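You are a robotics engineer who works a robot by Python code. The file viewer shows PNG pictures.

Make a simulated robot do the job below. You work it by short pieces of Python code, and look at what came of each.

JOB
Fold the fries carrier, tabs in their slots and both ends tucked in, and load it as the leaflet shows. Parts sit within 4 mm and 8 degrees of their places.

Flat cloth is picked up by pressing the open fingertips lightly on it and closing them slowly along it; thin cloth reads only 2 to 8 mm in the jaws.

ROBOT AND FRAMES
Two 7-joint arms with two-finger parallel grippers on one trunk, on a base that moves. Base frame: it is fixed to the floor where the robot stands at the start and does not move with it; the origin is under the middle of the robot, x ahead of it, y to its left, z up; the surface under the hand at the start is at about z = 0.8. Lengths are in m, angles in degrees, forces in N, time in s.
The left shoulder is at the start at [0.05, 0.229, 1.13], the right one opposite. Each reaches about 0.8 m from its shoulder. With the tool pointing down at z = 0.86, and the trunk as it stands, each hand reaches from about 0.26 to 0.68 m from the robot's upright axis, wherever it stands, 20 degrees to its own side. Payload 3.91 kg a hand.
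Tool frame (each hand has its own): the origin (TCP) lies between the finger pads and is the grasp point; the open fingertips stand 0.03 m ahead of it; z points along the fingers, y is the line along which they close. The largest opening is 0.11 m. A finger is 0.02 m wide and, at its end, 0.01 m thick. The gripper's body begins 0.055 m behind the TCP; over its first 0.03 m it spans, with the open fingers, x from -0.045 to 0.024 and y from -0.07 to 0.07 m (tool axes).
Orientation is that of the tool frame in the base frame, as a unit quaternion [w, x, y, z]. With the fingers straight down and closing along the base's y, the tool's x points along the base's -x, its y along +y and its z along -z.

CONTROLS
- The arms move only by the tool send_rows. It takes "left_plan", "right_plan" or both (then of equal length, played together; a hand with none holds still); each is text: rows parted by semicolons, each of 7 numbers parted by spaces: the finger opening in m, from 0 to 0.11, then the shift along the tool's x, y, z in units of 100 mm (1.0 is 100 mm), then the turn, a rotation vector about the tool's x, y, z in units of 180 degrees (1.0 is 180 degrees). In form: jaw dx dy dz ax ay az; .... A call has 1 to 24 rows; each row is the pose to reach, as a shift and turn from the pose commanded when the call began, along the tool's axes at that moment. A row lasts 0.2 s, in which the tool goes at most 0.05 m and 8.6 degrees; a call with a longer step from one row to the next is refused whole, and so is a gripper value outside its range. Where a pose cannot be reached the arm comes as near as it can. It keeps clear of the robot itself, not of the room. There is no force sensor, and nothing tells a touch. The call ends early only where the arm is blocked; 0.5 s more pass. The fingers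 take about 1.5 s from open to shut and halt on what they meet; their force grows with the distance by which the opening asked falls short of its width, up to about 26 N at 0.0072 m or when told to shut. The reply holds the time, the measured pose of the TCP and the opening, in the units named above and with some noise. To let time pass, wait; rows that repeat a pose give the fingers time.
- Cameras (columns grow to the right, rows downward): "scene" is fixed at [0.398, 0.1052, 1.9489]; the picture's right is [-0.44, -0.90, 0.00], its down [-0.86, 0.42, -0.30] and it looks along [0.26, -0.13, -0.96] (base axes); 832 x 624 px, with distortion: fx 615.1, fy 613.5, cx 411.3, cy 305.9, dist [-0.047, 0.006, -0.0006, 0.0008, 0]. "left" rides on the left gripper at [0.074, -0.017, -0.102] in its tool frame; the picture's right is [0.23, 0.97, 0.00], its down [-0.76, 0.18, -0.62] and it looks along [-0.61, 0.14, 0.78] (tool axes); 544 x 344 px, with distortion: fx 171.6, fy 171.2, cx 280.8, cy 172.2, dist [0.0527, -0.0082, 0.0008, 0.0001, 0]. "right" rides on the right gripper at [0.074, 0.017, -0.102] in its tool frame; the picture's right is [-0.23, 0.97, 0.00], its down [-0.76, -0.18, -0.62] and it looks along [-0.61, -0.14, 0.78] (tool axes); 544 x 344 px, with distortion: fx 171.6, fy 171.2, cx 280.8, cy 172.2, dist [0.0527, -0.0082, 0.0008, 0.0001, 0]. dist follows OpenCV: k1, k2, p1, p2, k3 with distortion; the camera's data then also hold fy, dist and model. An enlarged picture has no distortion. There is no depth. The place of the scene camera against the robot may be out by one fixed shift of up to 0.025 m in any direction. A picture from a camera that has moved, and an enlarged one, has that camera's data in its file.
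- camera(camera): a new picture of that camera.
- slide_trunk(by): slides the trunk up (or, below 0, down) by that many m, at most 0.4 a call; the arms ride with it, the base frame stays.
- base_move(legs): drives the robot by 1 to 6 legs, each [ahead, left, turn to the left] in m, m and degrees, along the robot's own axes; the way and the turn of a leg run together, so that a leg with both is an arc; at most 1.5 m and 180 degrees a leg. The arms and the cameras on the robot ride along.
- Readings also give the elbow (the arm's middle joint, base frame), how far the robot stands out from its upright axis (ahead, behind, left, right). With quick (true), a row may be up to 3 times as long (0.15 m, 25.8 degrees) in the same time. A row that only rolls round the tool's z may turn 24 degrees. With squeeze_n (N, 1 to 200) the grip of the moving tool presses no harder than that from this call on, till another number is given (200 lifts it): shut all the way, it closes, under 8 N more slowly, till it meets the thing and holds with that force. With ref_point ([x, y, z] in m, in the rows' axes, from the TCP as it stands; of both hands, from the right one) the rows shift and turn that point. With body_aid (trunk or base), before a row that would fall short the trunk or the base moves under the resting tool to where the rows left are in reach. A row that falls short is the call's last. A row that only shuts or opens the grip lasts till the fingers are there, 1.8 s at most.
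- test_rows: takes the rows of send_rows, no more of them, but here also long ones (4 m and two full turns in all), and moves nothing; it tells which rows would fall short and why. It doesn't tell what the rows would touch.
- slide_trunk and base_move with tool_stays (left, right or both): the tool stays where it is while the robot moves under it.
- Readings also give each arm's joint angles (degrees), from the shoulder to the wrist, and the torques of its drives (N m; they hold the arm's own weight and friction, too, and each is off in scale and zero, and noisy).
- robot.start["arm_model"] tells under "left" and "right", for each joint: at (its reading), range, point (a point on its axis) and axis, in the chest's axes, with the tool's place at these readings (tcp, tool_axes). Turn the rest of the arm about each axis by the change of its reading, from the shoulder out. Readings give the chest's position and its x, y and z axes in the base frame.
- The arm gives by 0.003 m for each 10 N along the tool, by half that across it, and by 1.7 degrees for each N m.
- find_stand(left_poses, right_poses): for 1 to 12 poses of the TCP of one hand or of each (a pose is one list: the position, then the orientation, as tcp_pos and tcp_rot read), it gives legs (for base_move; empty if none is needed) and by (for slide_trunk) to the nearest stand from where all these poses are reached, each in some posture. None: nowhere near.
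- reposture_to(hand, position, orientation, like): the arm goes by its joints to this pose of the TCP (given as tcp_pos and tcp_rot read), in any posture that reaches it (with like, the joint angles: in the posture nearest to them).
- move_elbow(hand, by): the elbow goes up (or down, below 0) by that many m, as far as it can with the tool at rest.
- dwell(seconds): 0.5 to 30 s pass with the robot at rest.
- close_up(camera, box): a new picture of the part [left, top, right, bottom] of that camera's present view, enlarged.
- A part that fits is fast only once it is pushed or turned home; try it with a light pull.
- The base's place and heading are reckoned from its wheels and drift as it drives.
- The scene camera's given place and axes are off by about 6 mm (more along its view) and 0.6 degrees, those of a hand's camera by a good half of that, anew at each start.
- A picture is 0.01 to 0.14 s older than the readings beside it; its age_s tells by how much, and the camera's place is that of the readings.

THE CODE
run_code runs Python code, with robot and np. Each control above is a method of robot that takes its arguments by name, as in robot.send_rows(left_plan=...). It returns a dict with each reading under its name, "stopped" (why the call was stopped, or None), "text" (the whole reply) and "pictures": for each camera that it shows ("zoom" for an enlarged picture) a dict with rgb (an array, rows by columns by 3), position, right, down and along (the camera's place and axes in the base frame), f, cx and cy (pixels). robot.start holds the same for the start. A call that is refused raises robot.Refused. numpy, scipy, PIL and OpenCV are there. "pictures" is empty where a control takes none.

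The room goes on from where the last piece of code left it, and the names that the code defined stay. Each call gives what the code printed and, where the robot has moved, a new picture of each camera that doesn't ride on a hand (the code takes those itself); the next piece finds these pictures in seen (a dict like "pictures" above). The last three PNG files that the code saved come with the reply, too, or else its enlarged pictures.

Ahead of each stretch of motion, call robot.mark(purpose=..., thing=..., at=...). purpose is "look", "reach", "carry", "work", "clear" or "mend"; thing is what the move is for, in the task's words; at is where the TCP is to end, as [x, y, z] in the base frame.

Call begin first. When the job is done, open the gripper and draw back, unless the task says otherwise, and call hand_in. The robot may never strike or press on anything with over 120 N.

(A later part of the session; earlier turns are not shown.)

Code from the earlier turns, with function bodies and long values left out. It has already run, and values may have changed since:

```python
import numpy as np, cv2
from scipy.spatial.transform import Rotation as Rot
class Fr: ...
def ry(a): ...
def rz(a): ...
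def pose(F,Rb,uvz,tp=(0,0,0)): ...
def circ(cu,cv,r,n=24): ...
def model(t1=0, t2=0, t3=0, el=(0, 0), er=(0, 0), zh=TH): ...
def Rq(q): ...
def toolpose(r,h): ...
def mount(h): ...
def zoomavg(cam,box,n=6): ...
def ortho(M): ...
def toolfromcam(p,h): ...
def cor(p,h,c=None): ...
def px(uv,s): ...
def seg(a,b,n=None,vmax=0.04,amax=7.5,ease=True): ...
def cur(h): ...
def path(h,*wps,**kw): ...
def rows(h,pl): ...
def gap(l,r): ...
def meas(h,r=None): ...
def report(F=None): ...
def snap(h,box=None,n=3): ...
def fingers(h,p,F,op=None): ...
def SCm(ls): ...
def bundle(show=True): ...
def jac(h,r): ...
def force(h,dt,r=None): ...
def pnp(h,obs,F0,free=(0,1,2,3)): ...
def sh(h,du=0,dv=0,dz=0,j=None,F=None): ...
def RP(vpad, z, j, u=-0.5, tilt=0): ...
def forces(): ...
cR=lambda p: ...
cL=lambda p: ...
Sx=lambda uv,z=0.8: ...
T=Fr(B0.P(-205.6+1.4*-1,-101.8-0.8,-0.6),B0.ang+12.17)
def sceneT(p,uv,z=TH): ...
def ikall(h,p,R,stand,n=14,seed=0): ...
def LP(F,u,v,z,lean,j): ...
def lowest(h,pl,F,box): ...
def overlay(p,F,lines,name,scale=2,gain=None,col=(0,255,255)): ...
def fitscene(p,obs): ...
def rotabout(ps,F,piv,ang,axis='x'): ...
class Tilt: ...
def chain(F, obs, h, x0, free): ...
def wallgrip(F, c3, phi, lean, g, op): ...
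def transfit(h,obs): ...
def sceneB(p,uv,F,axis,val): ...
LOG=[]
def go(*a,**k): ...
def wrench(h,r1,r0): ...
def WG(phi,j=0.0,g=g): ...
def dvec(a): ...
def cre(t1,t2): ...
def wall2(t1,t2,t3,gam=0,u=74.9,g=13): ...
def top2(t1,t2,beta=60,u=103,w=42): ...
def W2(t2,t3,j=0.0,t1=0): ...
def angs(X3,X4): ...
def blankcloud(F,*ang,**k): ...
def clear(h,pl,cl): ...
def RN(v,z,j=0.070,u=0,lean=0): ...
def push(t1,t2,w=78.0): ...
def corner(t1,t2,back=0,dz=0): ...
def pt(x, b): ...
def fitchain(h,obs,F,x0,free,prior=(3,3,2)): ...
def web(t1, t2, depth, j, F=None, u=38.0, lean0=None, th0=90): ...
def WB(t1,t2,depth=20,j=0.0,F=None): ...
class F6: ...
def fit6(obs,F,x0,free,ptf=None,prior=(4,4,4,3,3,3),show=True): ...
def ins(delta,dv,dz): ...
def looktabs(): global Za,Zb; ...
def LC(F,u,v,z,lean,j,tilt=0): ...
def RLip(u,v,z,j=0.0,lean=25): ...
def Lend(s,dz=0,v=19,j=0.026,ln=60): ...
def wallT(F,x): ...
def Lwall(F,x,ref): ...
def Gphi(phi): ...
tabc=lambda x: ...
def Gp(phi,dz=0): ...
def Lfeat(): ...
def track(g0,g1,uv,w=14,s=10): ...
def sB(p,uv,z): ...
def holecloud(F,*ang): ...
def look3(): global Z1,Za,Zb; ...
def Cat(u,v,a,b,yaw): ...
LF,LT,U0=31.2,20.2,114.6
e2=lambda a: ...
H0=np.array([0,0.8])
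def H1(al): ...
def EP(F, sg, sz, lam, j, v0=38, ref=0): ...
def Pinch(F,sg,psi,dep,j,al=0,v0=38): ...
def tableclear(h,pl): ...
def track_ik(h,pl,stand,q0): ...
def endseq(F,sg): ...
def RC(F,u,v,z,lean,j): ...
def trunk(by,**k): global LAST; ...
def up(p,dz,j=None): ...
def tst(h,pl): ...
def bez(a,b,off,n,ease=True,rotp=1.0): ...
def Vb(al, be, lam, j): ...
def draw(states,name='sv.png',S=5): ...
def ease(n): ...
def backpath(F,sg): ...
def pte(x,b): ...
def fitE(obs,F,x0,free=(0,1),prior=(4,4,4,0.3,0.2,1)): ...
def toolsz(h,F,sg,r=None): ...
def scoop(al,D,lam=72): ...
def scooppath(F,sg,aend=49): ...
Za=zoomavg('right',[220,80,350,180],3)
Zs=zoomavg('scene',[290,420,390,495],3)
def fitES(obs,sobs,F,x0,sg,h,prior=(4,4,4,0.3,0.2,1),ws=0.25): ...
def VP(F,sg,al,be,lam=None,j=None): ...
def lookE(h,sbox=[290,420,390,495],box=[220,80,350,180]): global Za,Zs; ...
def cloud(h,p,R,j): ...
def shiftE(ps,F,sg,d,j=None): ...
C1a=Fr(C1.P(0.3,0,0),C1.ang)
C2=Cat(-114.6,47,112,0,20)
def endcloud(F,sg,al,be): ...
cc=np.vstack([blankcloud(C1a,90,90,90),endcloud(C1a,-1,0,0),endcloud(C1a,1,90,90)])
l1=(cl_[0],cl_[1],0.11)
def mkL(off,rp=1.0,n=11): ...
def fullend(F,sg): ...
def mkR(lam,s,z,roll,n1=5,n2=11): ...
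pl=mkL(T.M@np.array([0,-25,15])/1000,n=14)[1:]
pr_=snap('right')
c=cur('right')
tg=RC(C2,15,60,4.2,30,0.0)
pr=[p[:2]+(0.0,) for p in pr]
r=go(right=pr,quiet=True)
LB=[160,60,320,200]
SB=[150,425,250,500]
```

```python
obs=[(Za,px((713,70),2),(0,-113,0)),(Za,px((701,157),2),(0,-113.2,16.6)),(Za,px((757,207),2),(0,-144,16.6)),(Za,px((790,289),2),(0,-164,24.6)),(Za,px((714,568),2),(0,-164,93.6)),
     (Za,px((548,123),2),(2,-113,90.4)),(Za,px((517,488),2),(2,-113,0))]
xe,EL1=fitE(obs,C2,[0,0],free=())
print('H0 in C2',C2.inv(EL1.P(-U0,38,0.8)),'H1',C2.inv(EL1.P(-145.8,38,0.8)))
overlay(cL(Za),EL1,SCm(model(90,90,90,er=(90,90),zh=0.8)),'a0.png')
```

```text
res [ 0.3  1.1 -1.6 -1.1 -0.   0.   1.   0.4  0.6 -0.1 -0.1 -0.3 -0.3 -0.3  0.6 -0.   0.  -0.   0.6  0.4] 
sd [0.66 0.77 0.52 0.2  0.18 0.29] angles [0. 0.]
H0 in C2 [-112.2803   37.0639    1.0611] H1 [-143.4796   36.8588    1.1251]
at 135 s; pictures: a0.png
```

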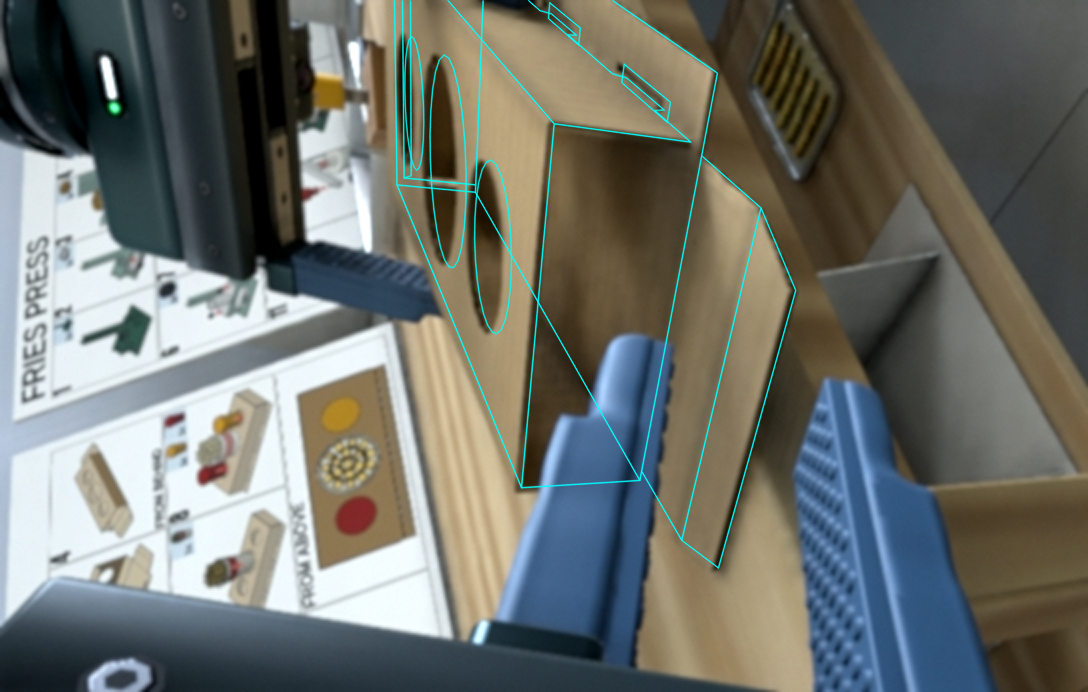

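```python
EL=Fr(C2.P(2.0,-3,0.1),C2.ang)
pl=path('left',Pinch(EL,-1,25,5.5,0.024,al=1)+(4,))
fold=[Pinch(EL,-1,25+72*k,5.5,0.0,al=1+2*k) for k in ease(10)]
t_=tst('left',pl+fold); print(t_, tableclear('left',pl+fold),min(gap(p,cur('right')) for p in fold))
assert 'every row' in t_
robot.mark(purpose='reach',thing='left tuck of the fries carrier',at=[float(v) for v in pl[-1][0]])
r=go(left=pl+[pl[-1][:2]+(0.0,)],quiet=True); report(EL)
EV=Fr(C2.P(2.0,-1,0.1),C2.ang)
Za=zoomavg('left',LB,3); overlay(cL(Za),EV,SCm(model(90,90,90,el=(1,24),er=(90,90),zh=0.8)),'a0.png')
```

```text
every row is in reach 10.657048766822738 0.03759223044370711
left tcp [-178.1   39.6   17.4] err [-0.1  1.6  1.1] rot [-0.03 -0.25 -0.24] open 0.0005 q [3.4, 71.0, -71.2, 116.1, -155.9, -15.2, -86.7]
right tcp [19.8 64.4 34.7] err [0.5 1.4 0.3] rot [ 0.05 -0.08 -0.  ] open 0.0929 q [54.8, 30.2, -88.3, 100.7, -100.5, 59.0, -49.5]
at 136 s; pictures: scene, a0.png
```

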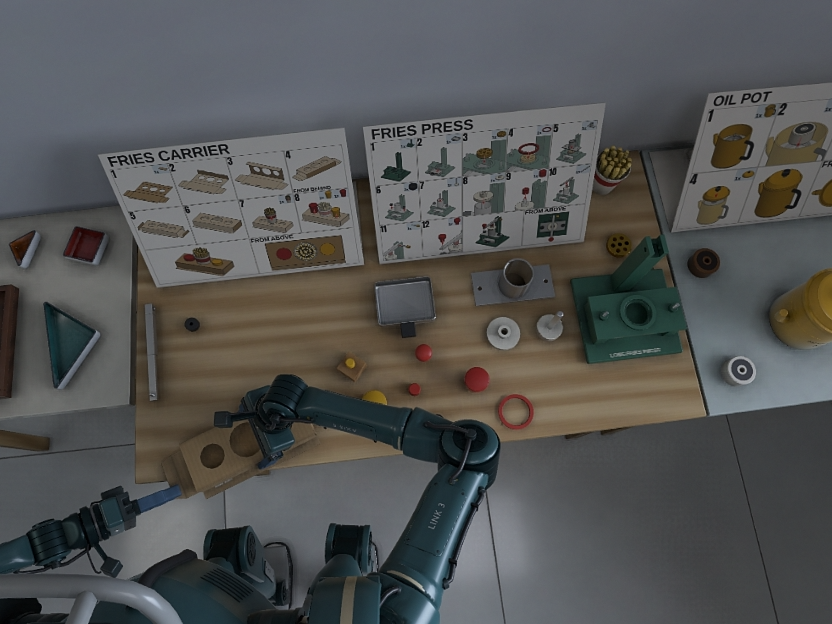

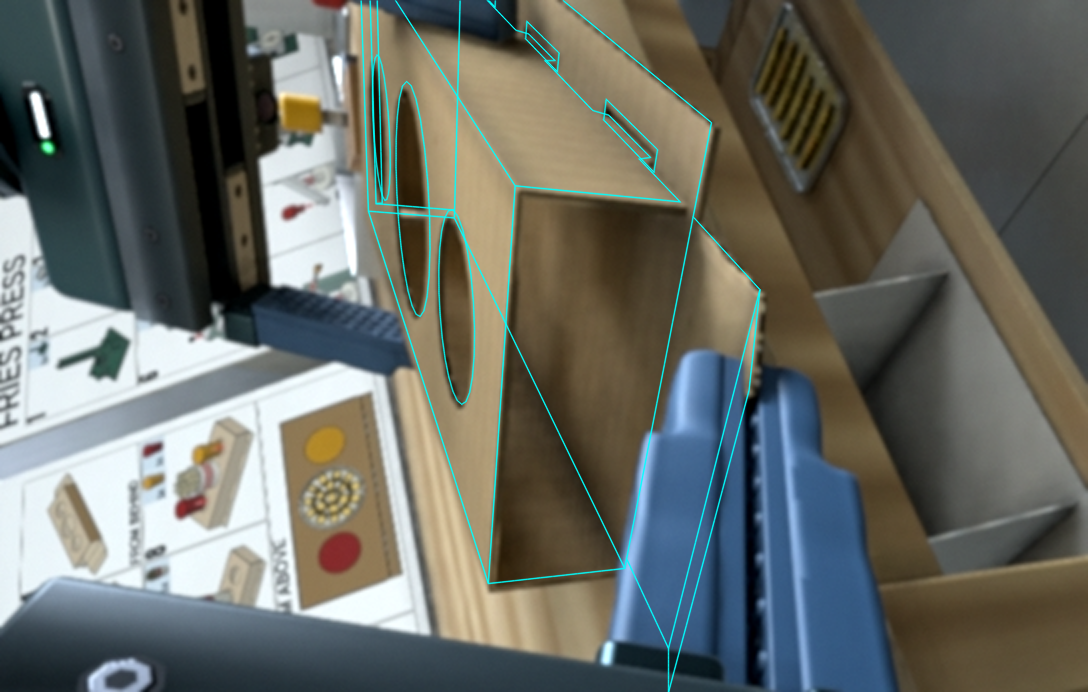

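```python
pb=[Pinch(EL,-1,97,5.5,0.014,al=3)]+[Pinch(EL,-1,psi,dep,j,al=3) for psi,dep,j in [(95,14,.014),(90,23,.014),(82,27,.014),(74,27,.014),(66,27,.019),(58,27,.024),(50,27,.029),(42,27,.029),(34,27,.029),(26,26,.029),(18,24,.029)]]
t_=tst('left',fold+pb); print(t_,tableclear('left',fold+pb),clear('left',pb,blankcloud(EV,90,90,90)).min())
assert 'every row' in t_
robot.mark(purpose='work',thing='fold the left tuck up',at=[float(v) for v in fold[-1][0]])
r=go(left=fold,quiet=True); report(EL)
Za=zoomavg('left',[140,60,340,210],3); overlay(cL(Za),EV,SCm(model(90,90,90,el=(3,94),er=(90,90),zh=0.8)),'a2.png')
if not r['stopped']:
    robot.mark(purpose='reach',thing='underside of the left end flap',at=[float(v) for v in pb[-1][0]])
    r=go(left=pb,quiet=True); report(EL)
    lookE('left',sbox=SB,box=LB)
```

```text
every row is in reach 8.323921716730808 4.0
left tcp [-141.7   37.7   38.6] err [-0.3 -0.3  0.9] rot [-0.07  0.22  0.2 ] open 0.0005 q [27.8, 36.0, -69.3, 126.4, -139.6, 106.5, -78.9]
right tcp [20.1 64.3 34.7] err [0.8 1.3 0.3] rot [0.09 0.08 0.15] open 0.0929 q [54.7, 30.2, -88.4, 100.6, -100.5, 58.9, -49.7]
left tcp [-196.6   38.3   20.7] err [0.5 0.3 1.6] rot [ 0.01 -0.34  0.08] open 0.0294 q [7.1, 72.1, -78.9, 111.3, -151.7, -29.4, -91.4]
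right tcp [20.1 64.3 34.7] err [0.8 1.3 0.3] rot [0.09 0.08 0.15] open 0.0929 q [54.7, 30.3, -88.3, 100.6, -100.5, 58.8, -49.8]
at 142 s; pictures: scene, a2.png, a0.png, a1.png
```

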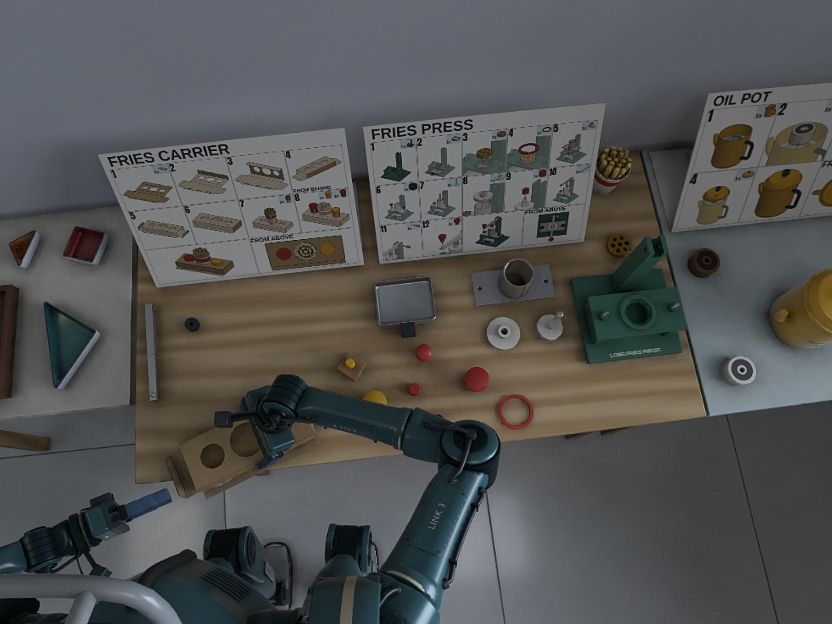

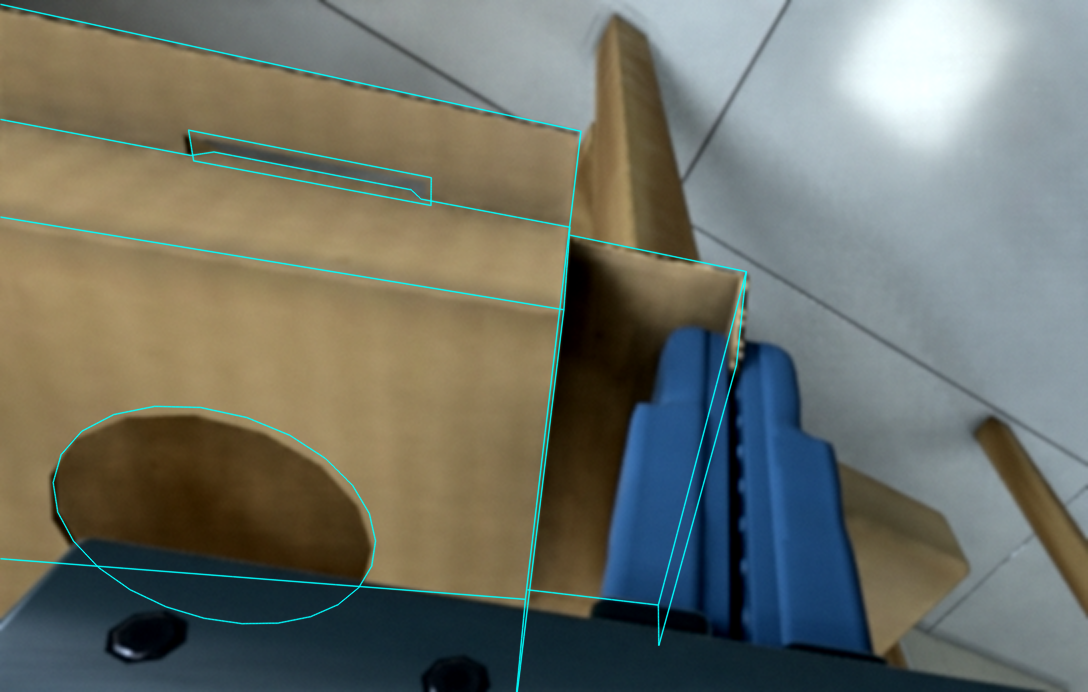

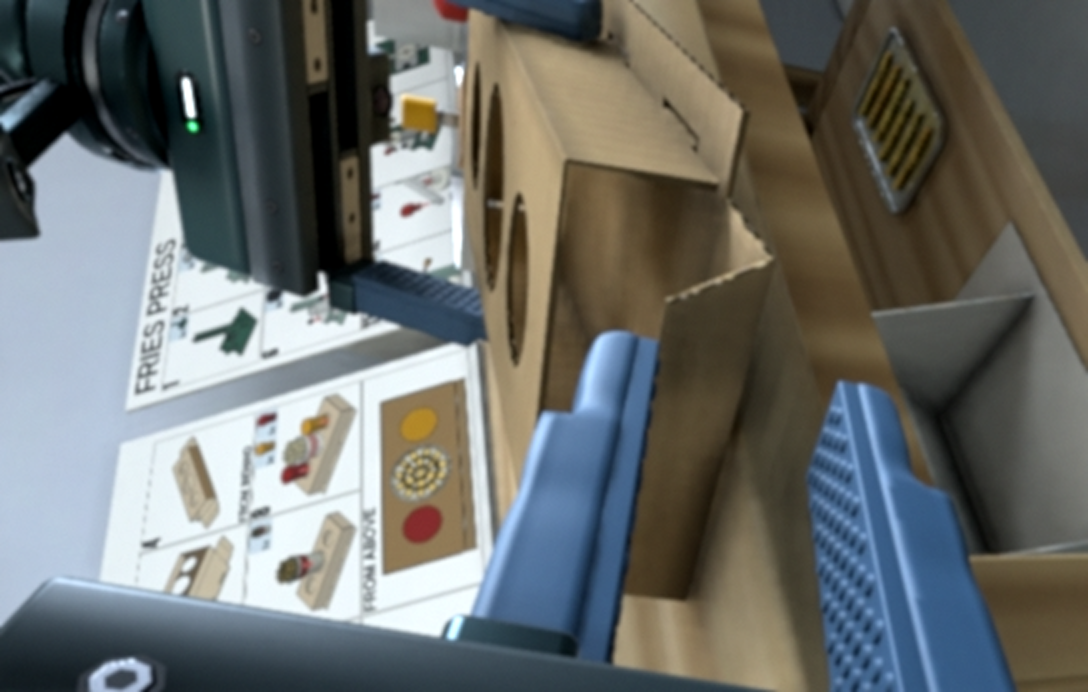

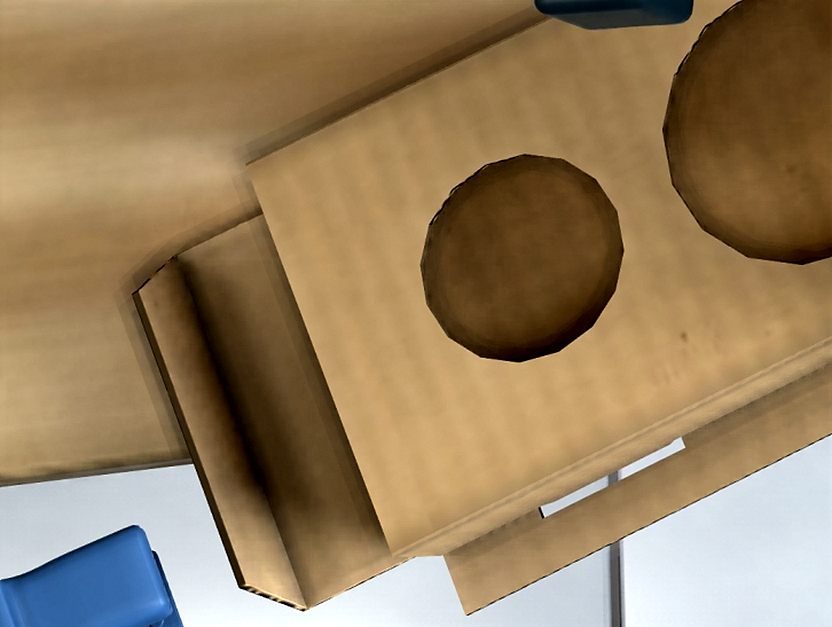

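```python
obs=[(Za,px((743,112),2),(0,-113,0)),(Za,px((730,199),2),('f',-1,0,16.8)),(Za,px((771,260),2),('f',-1,LF,16.8)),(Za,px((666,300),2),('t',-1,LT,24.9)),(Za,px((565,160),2),(2,-113,90.4)),(Za,px((688,597),2),('t',-1,0,102.5,-0.8))]
sobs=[(Zs,(246,165),(2,-113,0)),(Zs,(391,553),(2,-113,90.4)),(Zs,(468,615),(0,-113,0)),(Zs,(178,257),('f',-1,LF,102.5,0.8)),(Zs,(305,608),('f',-1,LF,16.8,0)),(Zs,(136,292),('t',-1,LT,94.7,0)),(Zs,(242,586),('t',-1,LT,24.9,0))]
xe,E5=fitES(obs,sobs,EV,[2,78],-1,'left')
```

```text
res [ 0.5  0.2 -0.3 -0.3  0.2 -0.8  0.8  0.5 -0.5  0.5 -1.  -0.  -0.7  1.1 -0.1  0.8  1.  -0.2  1.3 -1.7 -1.   1.   0.1 -0.8 -0.5 -0.2] 
sd [0.81 0.91 0.51 0.21 0.2  0.36 0.55 0.79]
angles [ 2.  75.1] tip [35.7 21.6] H0 offset s,z [-1.7 -0.5] fingers lo,up [array([59.5, -2. ]), array([50.6, 26. ])]
at 142 s; pictures: none, as the robot has not moved
```

```python
EL2=Fr(EV.P(0.7,-2,-1.3),EV.ang)
ps_=[EP(EL2,-1,p,l,0.029,ref=-1) for p,l in [((48,-3),73),((37,-3.2),74),((27.5,-3.2),75)]+[(scoop(al,D,l),l) for al,D,l in((6,5,76),(18,5,77),(31,4.8,78),(42,4.5,79),(48.5,4.2,80))]]
lo0=scoop(48.5,4.2,80)
pv=[EP(EL2,-1,lo0,80,0.023,ref=-1),VP(EL2,-1,48.5,78),VP(EL2,-1,48,87),VP(EL2,-1,48,95)]
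t_=tst('left',ps_+pv); print(t_,[round(tableclear('left',[p]),1) for p in ps_+pv])
assert 'every row' in t_ and tableclear('left',ps_+pv)>3
robot.mark(purpose='work',thing='fold the left end flap up, tuck toward the top',at=[float(v) for v in pv[-1][0]])
r=go(left=ps_+pv,quiet=True); report(EL2)
LB2=[200,80,330,180]
lookE('left',sbox=SB,box=LB2)
```

```text
every row is in reach [np.float64(5.4), np.float64(1.4), np.float64(0.0), np.float64(3.1), np.float64(7.6), np.float64(9.7), np.float64(10.4), np.float64(11.0), np.float64(10.8), np.float64(7.0), np.float64(5.4), np.float64(4.1)]
Traceback (most recent call last):
  File "code158", line 7, in <module>
    assert 'every row' in t_ and tableclear('left',ps_+pv)>3
           ^^^^^^^^^^^^^^^^^^^^^^^^^^^^^^^^^^^^^^^^^^^^^^^^^
AssertionError
at 142 s; pictures: scene
```

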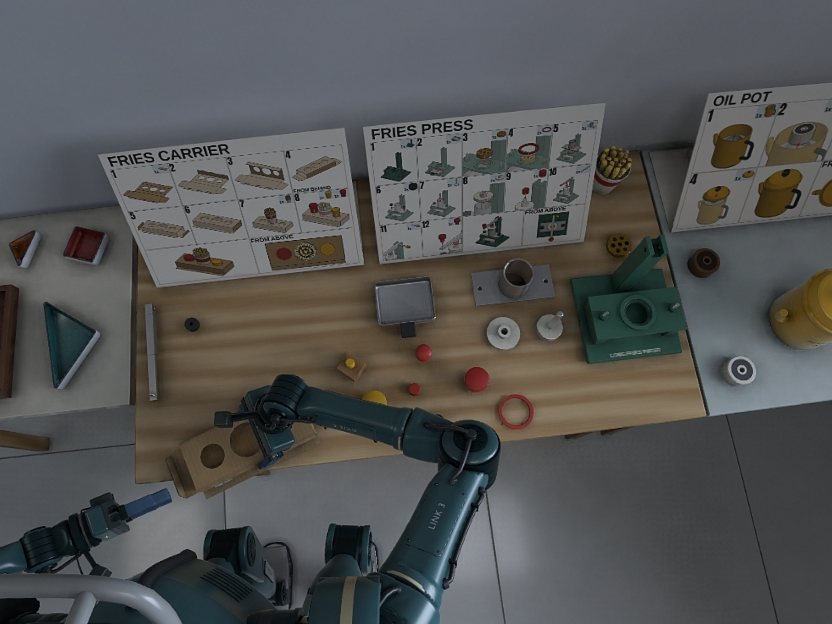

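```python
def tableclear(h,pl):
    m=1e9
    for p in pl:
        c=T.inv(cloud(h,*p)); zz=np.maximum(c[:,2],0)
        d=np.sqrt(np.maximum(-c[:,1],0)**2+zz**2+np.maximum(-c[:,0],0)**2); d2=np.hypot(np.maximum(95-c[:,1],0),zz); m=min(m,d.min(),d2.min())
    return m
ps_=[EP(EL2,-1,p,l,0.029,ref=-1) for p,l in [((48,-2.5),72),((37,-2.8),72),((27.5,-2.8),72)]+[(scoop(al,D,l),l) for al,D,l in((6,5,73),(18,5,75),(31,4.8,77),(42,4.5,79),(48.5,4.2,80))]]
t_=tst('left',ps_+pv); print(t_,[float(round(tableclear('left',[p]),1)) for p in ps_+pv])
assert 'every row' in t_ and tableclear('left',ps_+pv)>5
robot.mark(purpose='work',thing='fold the left end flap up, tuck toward the top',at=[float(v) for v in pv[-1][0]])
r=go(left=ps_+pv,quiet=True); report(EL2)
LB2=[200,80,330,180]
lookE('left',sbox=SB,box=LB2)
```

```text
every row is in reach [17.4, 13.6, 10.4, 10.0, 10.2, 9.8, 10.4, 11.0, 11.0, 8.4, 6.6, 5.1]
left tcp [-157.5   38.2   29. ] err [-0.6  0.2 -0. ] rot [-0.19 -0.34  0.09] open 0.0174 q [8.4, 65.3, -78.2, 108.4, -152.3, -32.8, -90.9]
right tcp [19.9 64.4 35.8] err [1.3 1.4 0.1] rot [0.09 0.08 0.15] open 0.0929 q [54.7, 30.3, -88.3, 100.5, -100.4, 58.8, -49.9]
at 145 s; pictures: scene, a0.png, a1.png
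```

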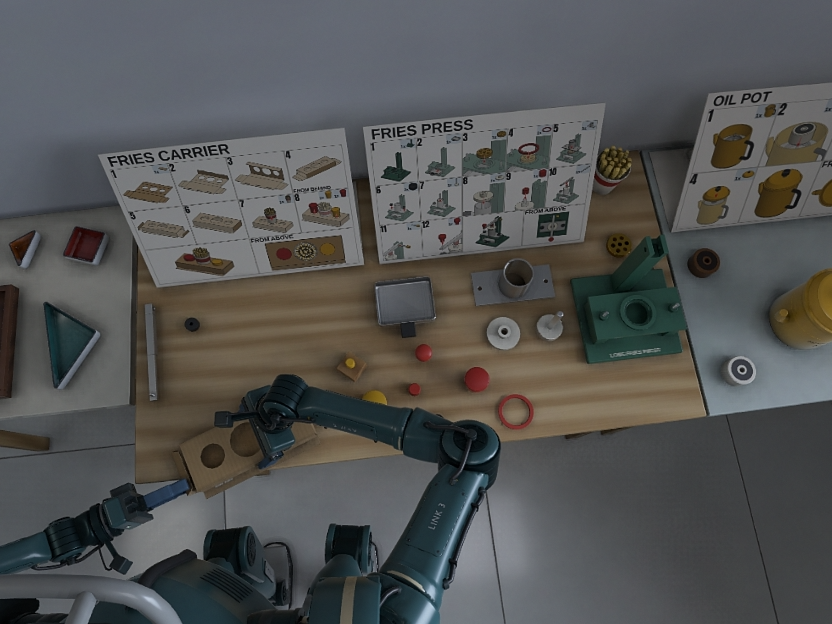

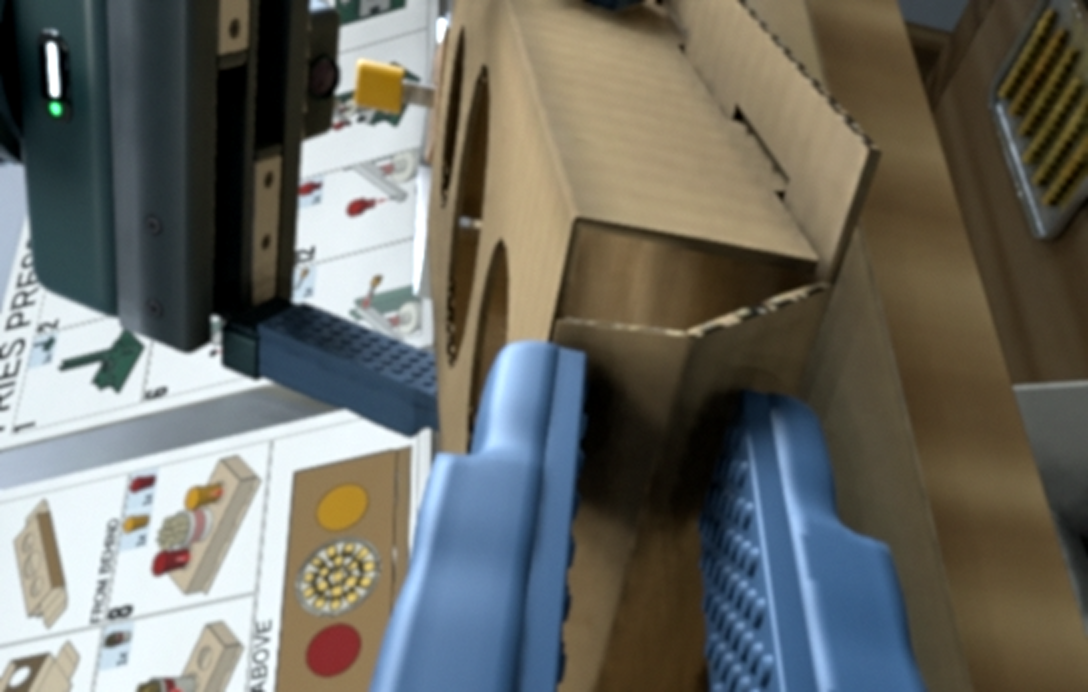

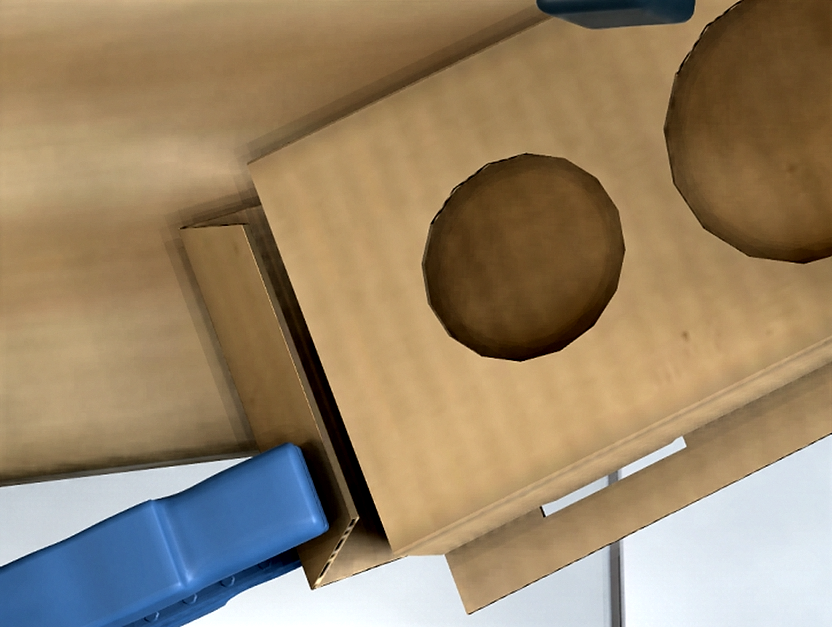

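```python
obs=[(Za,px((870,151),2),(0,-113,0)),(Za,px((828,287),2),('f',-1,0,16.8)),(Za,px((690,334),2),('f',-1,LF,16.8)),(Za,px((555,321),2),('t',-1,LT,24.9,-0.8)),(Za,px((575,218),2),(2,-113,90.4))]
sobs=[(Zs,(248,164),(2,-113,0)),(Zs,(393,552),(2,-113,90.4)),(Zs,(470,614),(0,-113,0)),(Zs,(180,229),('t',-1,0,102.5,-0.8)),(Zs,(312,587),('t',-1,0,16.8,-0.8)),(Zs,(243,225),('t',-1,LT,94.7,-0.8)),(Zs,(354,517),('t',-1,LT,24.9,-0.8))]
xe,E6=fitES(obs,sobs,EL2,[48,95],-1,'left')
print('model lo',Vb(xe[0],xe[1],80,0.0174)[0])
```

```text
res [-0.4  1.1  1.1 -0.8  0.7  0.   0.4 -0.8 -1.8  0.4  0.5  0.8 -0.4  0.4  0.7 -0.5 -0.1 -0.6 -1.   0.8 -0.4 -1.1  0.8  0.2] 
sd [1.04 1.32 0.54 0.26 0.19 0.66 0.45 0.87]
angles [47.6 97.2] tip [ 4.5 35.5] H0 offset s,z [-1.3  1.1] fingers lo,up [array([16.1, 14.3]), array([13.2, 31.5])]
model lo [13.8964 14.8458]
at 145 s; pictures: none, as the robot has not moved
```

```python
c0=cur('left')
pv=[shiftE(c0,EL2,-1,np.array([-2.5,-1.35])*k) for k in (0.55,1)]
print(tableclear('left',pv))
robot.mark(purpose='work',thing='press the left tuck under the top',at=[float(v) for v in pv[-1][0]])
r=go(left=pv,quiet=True); report(EL2); lookE('left',sbox=SB,box=LB2)
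Zc=zoomavg('left',[245,100,305,145],3); overlay(cL(Zc),E6,[],'a2.png')
```

```text
3.266368538236612
left tcp [-154.8   38.3   28.6] err [-0.4  0.3  0.9] rot [-0.19 -0.18  0.09] open 0.0145 q [8.4, 64.8, -78.2, 108.1, -152.3, -32.6, -91.0]
right tcp [20.1 64.3 35.8] err [1.5 1.3 0.1] rot [ 0.17 -0.    0.13] open 0.0929 q [54.7, 30.3, -88.3, 100.5, -100.4, 58.8, -50.0]
at 146 s; pictures: scene, a0.png, a1.png, a2.png
```

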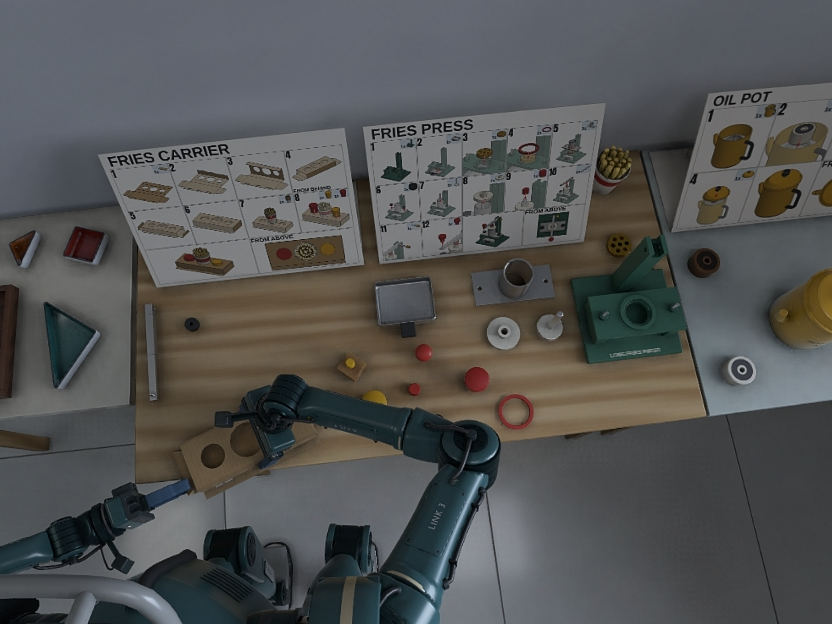

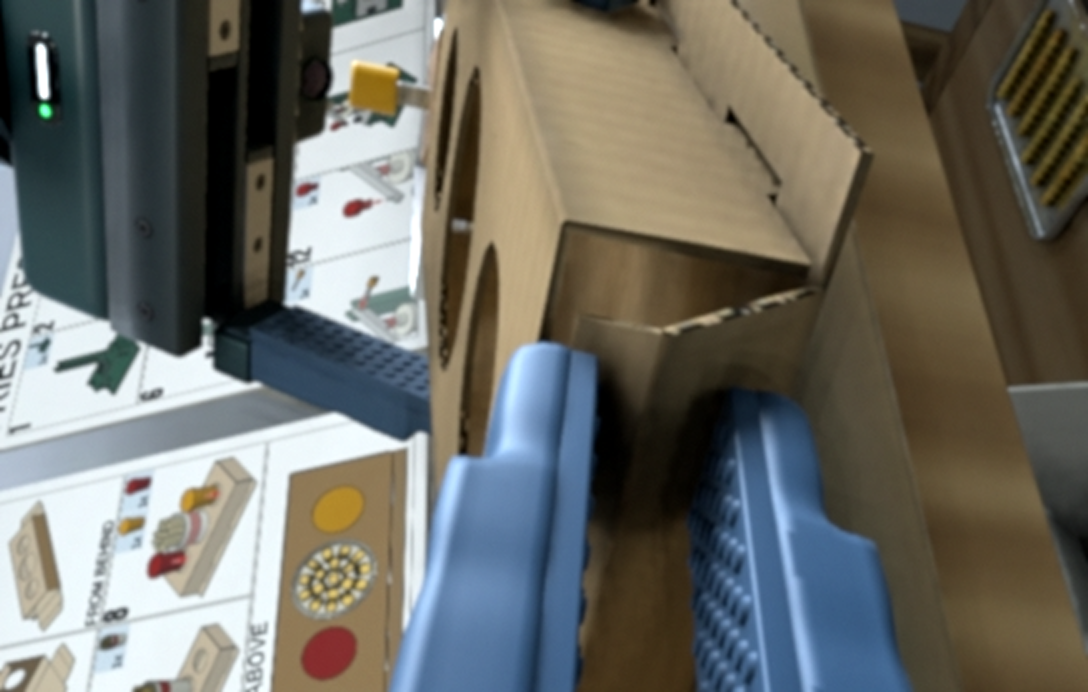

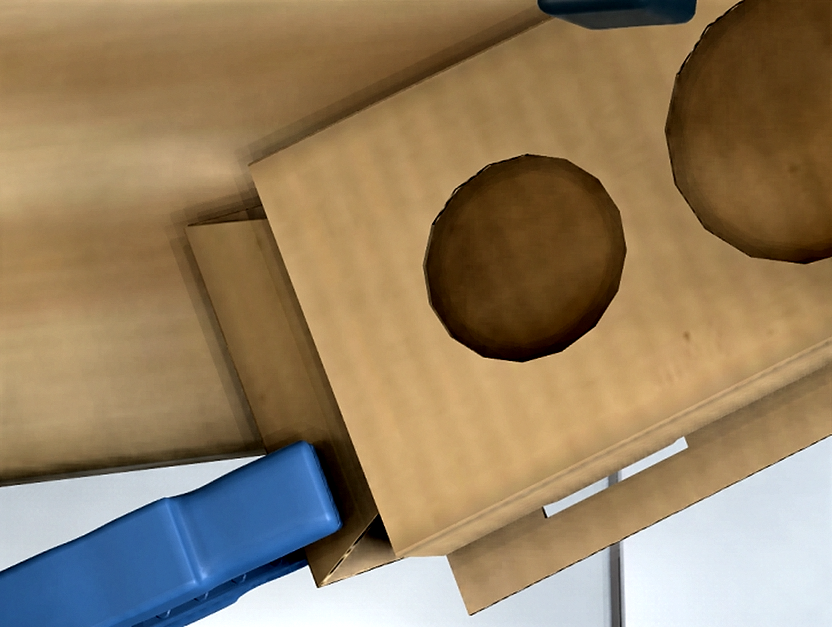

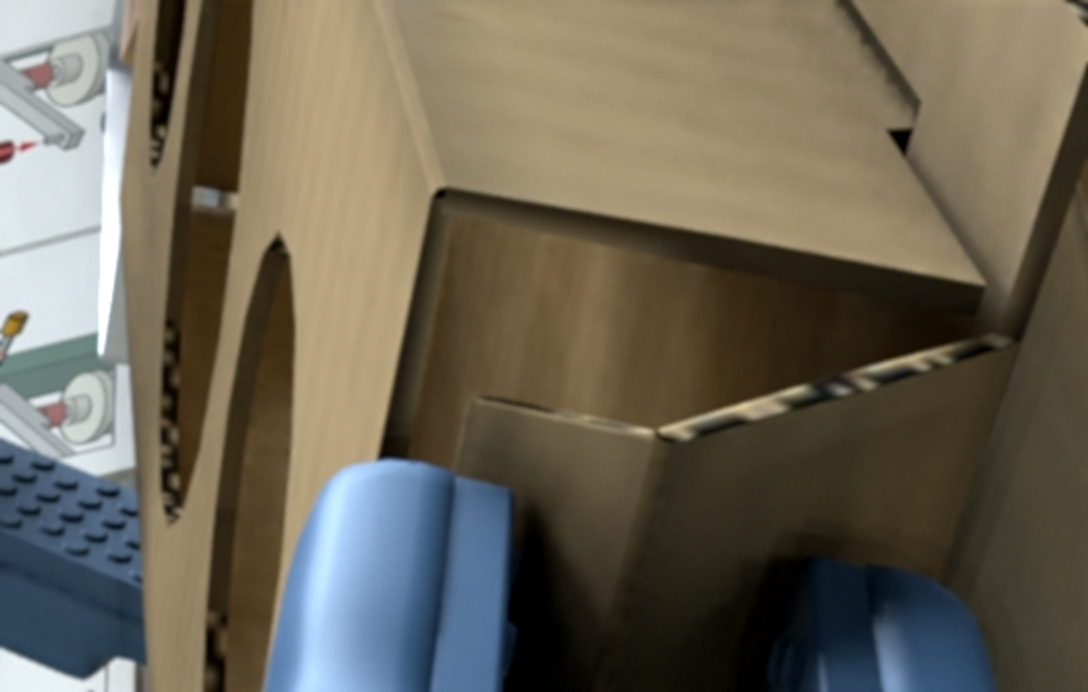

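```python
print(LOG[-1]['text'][:900])
obs=[(Za,px((863,154),2),(0,-113,0)),(Za,px((818,291),2),('f',-1,0,16.8)),(Za,px((665,332),2),('f',-1,LF,16.8)),(Za,px((580,317),2),('t',-1,LT,24.9,-0.8)),(Za,px((565,223),2),(2,-113,90.4))]
sobs=[(Zs,(250,165),(2,-113,0)),(Zs,(395,553),(2,-113,90.4)),(Zs,(471,615),(0,-113,0)),(Zs,(186,226),('t',-1,0,102.5,-0.8)),(Zs,(317,585),('t',-1,0,16.8,-0.8))]
xe,E7=fitES(obs,sobs,EL2,[50,110],-1,'left')
print('model lo',Vb(xe[0],xe[1],80,0.0145)[0])
```

```text
t: 145.6
left_tcp_pos: [0.6179, 0.4897, 0.8273]
left_tcp_rot: [0.002, -0.005, 0.765, -0.644]
left_opening: 0.0145
left_joint angles: [8.4, 64.8, -78.2, 108.1, -152.3, -32.6, -91.0]
left_joint torques: [3.93, 5.6, 3.17, 4.22, 0.01, -0.85, 0.01]
left_elbow: [0.6058, 0.8839, 1.0738]
right_tcp_pos: [0.6454, 0.315, 0.8345]
right_tcp_rot: [-0.183, 0.679, 0.687, 0.183]
right_opening: 0.0929
right_joint angles: [54.7, 30.3, -88.3, 100.5, -100.4, 58.8, -50.0]
right_joint torques: [11.34, -1.83, 6.45, 2.68, 0.56, -0.33, 0.08]
right_elbow: [0.4406, 0.008, 1.0629]
left joints allow a turn about the tool's z of: [90.0, -290.0]
trunk travel left (down, up): [-0.442, 0.061]
robot x, y, heading: [0.3346, 0.4579, -23.9]
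stands out: [0.432, 0.295, 0.567, 0.426]
chest position: [0.3347, 0.46, 1.2214]
chest axes: [[0.9145, -0.4045, 0.0003], [0.4045, 0.9145, -0.0001], [-0.0002, 0.0002, 1.0]]
res [-1.2  1.3  1.6 -0.7  1.9  0.4 -0.1 -1.4 -2.3  0.2  0.5  0.5  0.3  0.1  0.9 -0.7 -0.3 -0.7 -1.3  0.7] 
sd [1.11 1.3  0.57 0.26 0.19 0.65 0.49 1.17]
angles [ 50.8 113.4] tip [ 0.3 30.5] H0 offset s,z [-2.7  0.8] fingers lo,up [array([14.5, 15.5]), array([12.1, 29.8])]
model lo [12.119 14.383]
at 146 s; pictures: none, as the robot has not moved
```

```python
from scipy.optimize import fsolve
def state(c,j,lam=80):
    lo=c-j*500*e2(180-lam); upe=c+j*500*e2(180-lam)
    al=fsolve(lambda a:(lo-H0)@e2(a[0]-90)-0.8,[50])[0]
    ps=fsolve(lambda p:(upe-H1(al))@e2(p[0]-90)-0.8,[160])[0]
    return np.round([al,ps-al],1),np.round(H1(al)+LT*e2(ps),1),np.round(upe,1)
cc0=Vb(xe[0],xe[1],80,0.0145)[0]+7.25*e2(100)
for d in ((0,0),(-1.5,0.8),(-3,1.5),(-3,2.2),(-3.5,1.8),(-4,2.5)):
    print(d,'J14.5',state(cc0+d,0.0145),'J17',state(cc0+d,0.017))
print(robot.camera(camera='left').get('left_opening'))
```

```text
(0, 0) J14.5 (array([ 50.8, 113.4]), array([ 0.3, 30.5]), array([ 9.6, 28.7])) J17 (array([ 47.7, 108.4]), array([ 2.5, 32.1]), array([ 9.4, 29.9]))
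(-1.5, 0.8) J14.5 (array([ 56.1, 112.1]), array([-2.4, 30.8]), array([ 8.1, 29.5])) J17 (array([ 53.2, 106.2]), array([-0.2, 32.9]), array([ 7.9, 30.7]))
(-3, 1.5) J14.5 (array([ 61.4, 110.7]), array([-5.1, 31. ]), array([ 6.6, 30.2])) J17 (array([ 58.8, 103.8]), array([-3.1, 33.5]), array([ 6.4, 31.4]))
(-3, 2.2) J14.5 (array([ 62.5, 106.1]), array([-5.4, 32.5]), array([ 6.6, 30.9])) J17 (array([60. , 99.7]), array([-3.3, 34.8]), array([ 6.4, 32.1]))
(-3.5, 1.8) J14.5 (array([ 63.3, 109.6]), array([-6. , 31.2]), array([ 6.1, 30.5])) J17 (array([ 60.8, 102.4]), array([-4.1, 33.9]), array([ 5.9, 31.7]))
(-4, 2.5) J14.5 (array([ 65.8, 105.5]), array([-7.2, 32.3]), array([ 5.6, 31.2])) J17 (array([63.4, 98.2]), array([-5.2, 35.1]), array([ 5.4, 32.4]))
None
at 146 s; pictures: none, as the robot has not moved
```

```python
c0=cur('left')
pv=[shiftE(c0,EL2,-1,d) for d in ((-1.9,0.4),(-3.5,1.4))]
print(tableclear('left',pv))
r=go(left=pv,quiet=True); report(EL2); lookE('left',sbox=SB,box=LB2)
Zc=zoomavg('left',[245,100,305,145],3); overlay(cL(Zc),E6,[],'a2.png')
```

```text
3.1789290625428013
left tcp [-151.8   37.5   28.2] err [-0.9 -0.5 -0.9] rot [-0.09 -0.02  0.33] open 0.0177 q [8.4, 64.5, -78.0, 108.5, -152.0, -31.6, -91.2]
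right tcp [20.1 64.3 35.8] err [1.5 1.3 0.1] rot [ 0.09 -0.08  0.15] open 0.0929 q [54.7, 30.3, -88.3, 100.6, -100.4, 58.8, -50.0]
at 146 s; pictures: scene, a0.png, a1.png, a2.png
```

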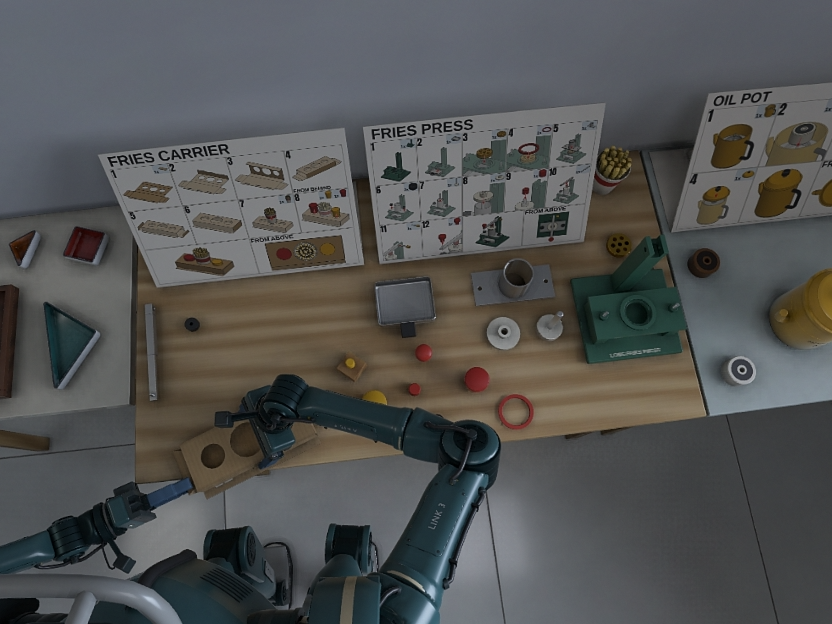

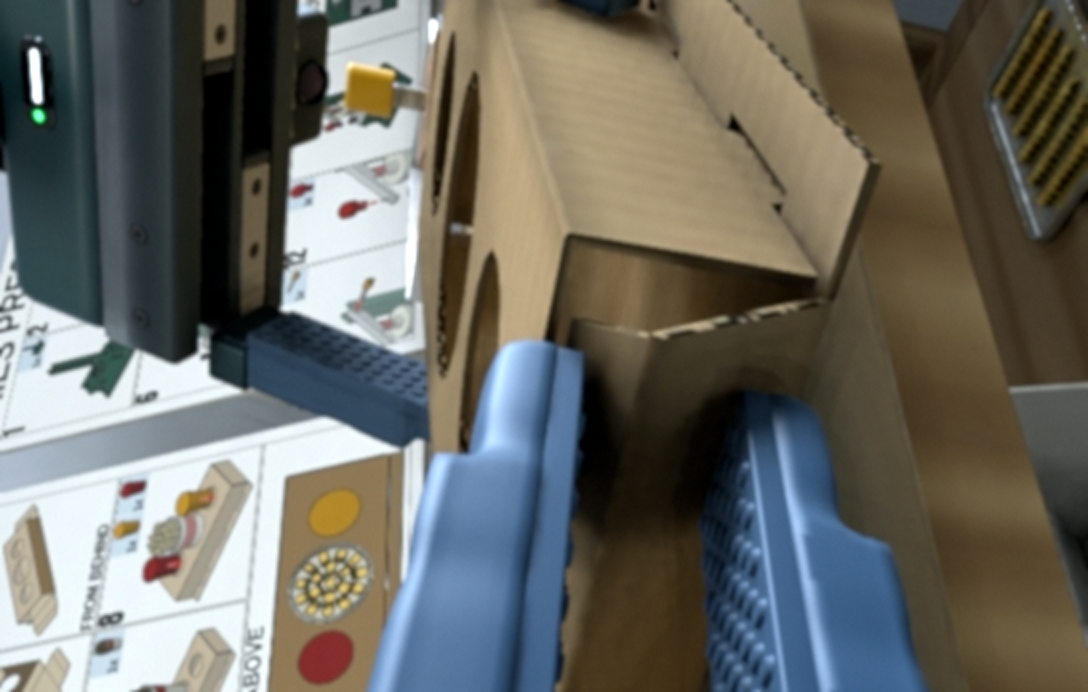

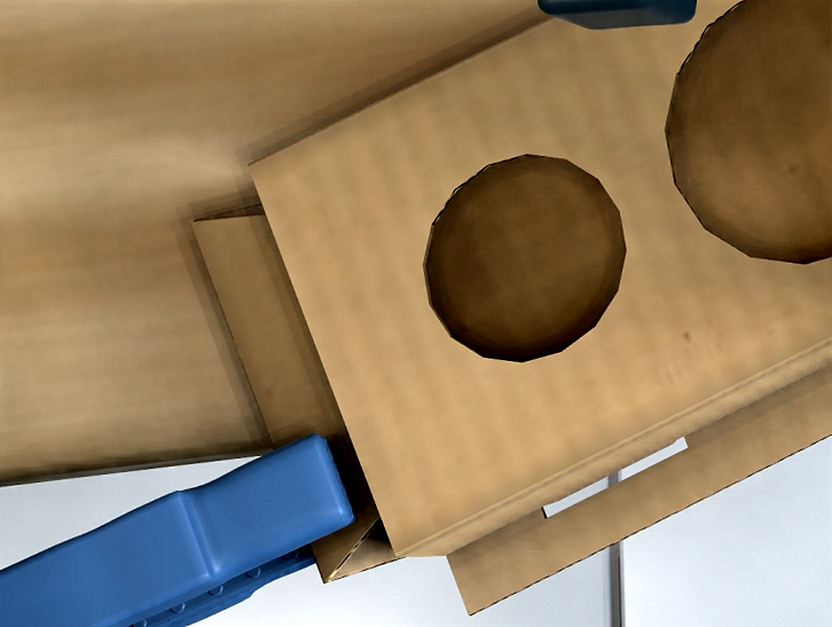

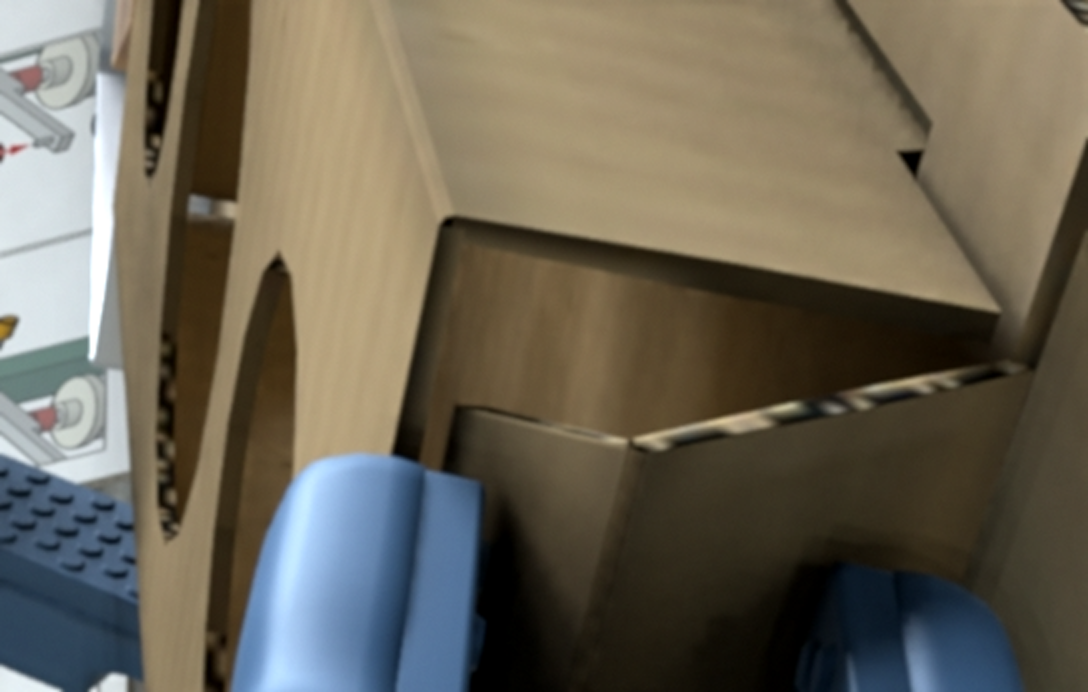

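```python
obs=[(Za,px((870,163),2),(0,-113,0)),(Za,px((826,302),2),('f',-1,0,16.8)),(Za,px((651,336),2),('f',-1,LF,16.8)),(Za,px((571,321),2),('t',-1,LT,24.9,-0.8)),(Za,px((568,235),2),(2,-113,90.4))]
sobs=[(Zs,(250,165),(2,-113,0)),(Zs,(395,553),(2,-113,90.4)),(Zs,(471,615),(0,-113,0)),(Zs,(191,221),('t',-1,0,102.5,-0.8)),(Zs,(324,580),('t',-1,0,16.8,-0.8))]
xe,E8=fitES(obs,sobs,EL2,[55,108],-1,'left')
print('model lo',Vb(xe[0],xe[1],80,0.0177)[0],'reading lo in EL2',toolsz('left',EL2,-1))
```

```text
res [-1.   1.4  1.1 -0.6  2.7  0.3 -0.1 -1.5 -2.8  0.2  1.   0.4  0.2 -0.   0.7 -0.8 -1.  -0.5 -1.   0.9] 
sd [1.07 1.32 0.57 0.26 0.19 0.65 0.47 1.16]
angles [ 55.6 109.8] tip [-1.9 31.6] H0 offset s,z [-1.4  1.2] fingers lo,up [array([10.6, 13.1]), array([ 7.5, 30.5])]
model lo [ 9.2531 12.915 ] reading lo in EL2 [array([ 9.2, 14.3]), array([ 6.1, 31.7])]
at 146 s; pictures: none, as the robot has not moved
```

```python
EL3=Fr(EL2.P(0,0,1.3),EL2.ang)
pv=[EP(EL3,-1,p,l,j,ref=-1) for p,l,j in(((7.2,15.6),80,0.017),((6.6,19),78,0.024),((5.2,21.5),76,0.030),((2.4,22.5),74,0.030),((-0.6,22.5),73,0.030))]
t_=tst('left',pv); print(t_,tableclear('left',pv),clear('left',pv,blankcloud(EL3,90,90,90))); assert 'every row' in t_
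robot.mark(purpose='work',thing='push the left end flap shut',at=[float(v) for v in pv[-1][0]])
r=go(left=pv,quiet=True); report(EL3); print(toolsz('left',EL3,-1)); lookE('left',sbox=SB,box=LB2)
```

```text
every row is in reach 5.57822689053411 [ 4.  7. 15. 13. 13.]
left tcp [-140.    36.3   46.2] err [-1.7 -1.7  0.6] rot [ 0.03 -0.01  0.24] open 0.0301 q [8.2, 67.3, -74.4, 117.7, -147.5, -17.6, -94.1]
right tcp [20.1 64.1 34.5] err [1.5 1.1 0.1] rot [0.09 0.08 0.15] open 0.0929 q [54.7, 30.4, -88.3, 100.6, -100.3, 58.8, -50.1]
[array([ 1.1, 23. ]), array([-7.7, 51.8])]
at 148 s; pictures: scene, a0.png, a1.png
```

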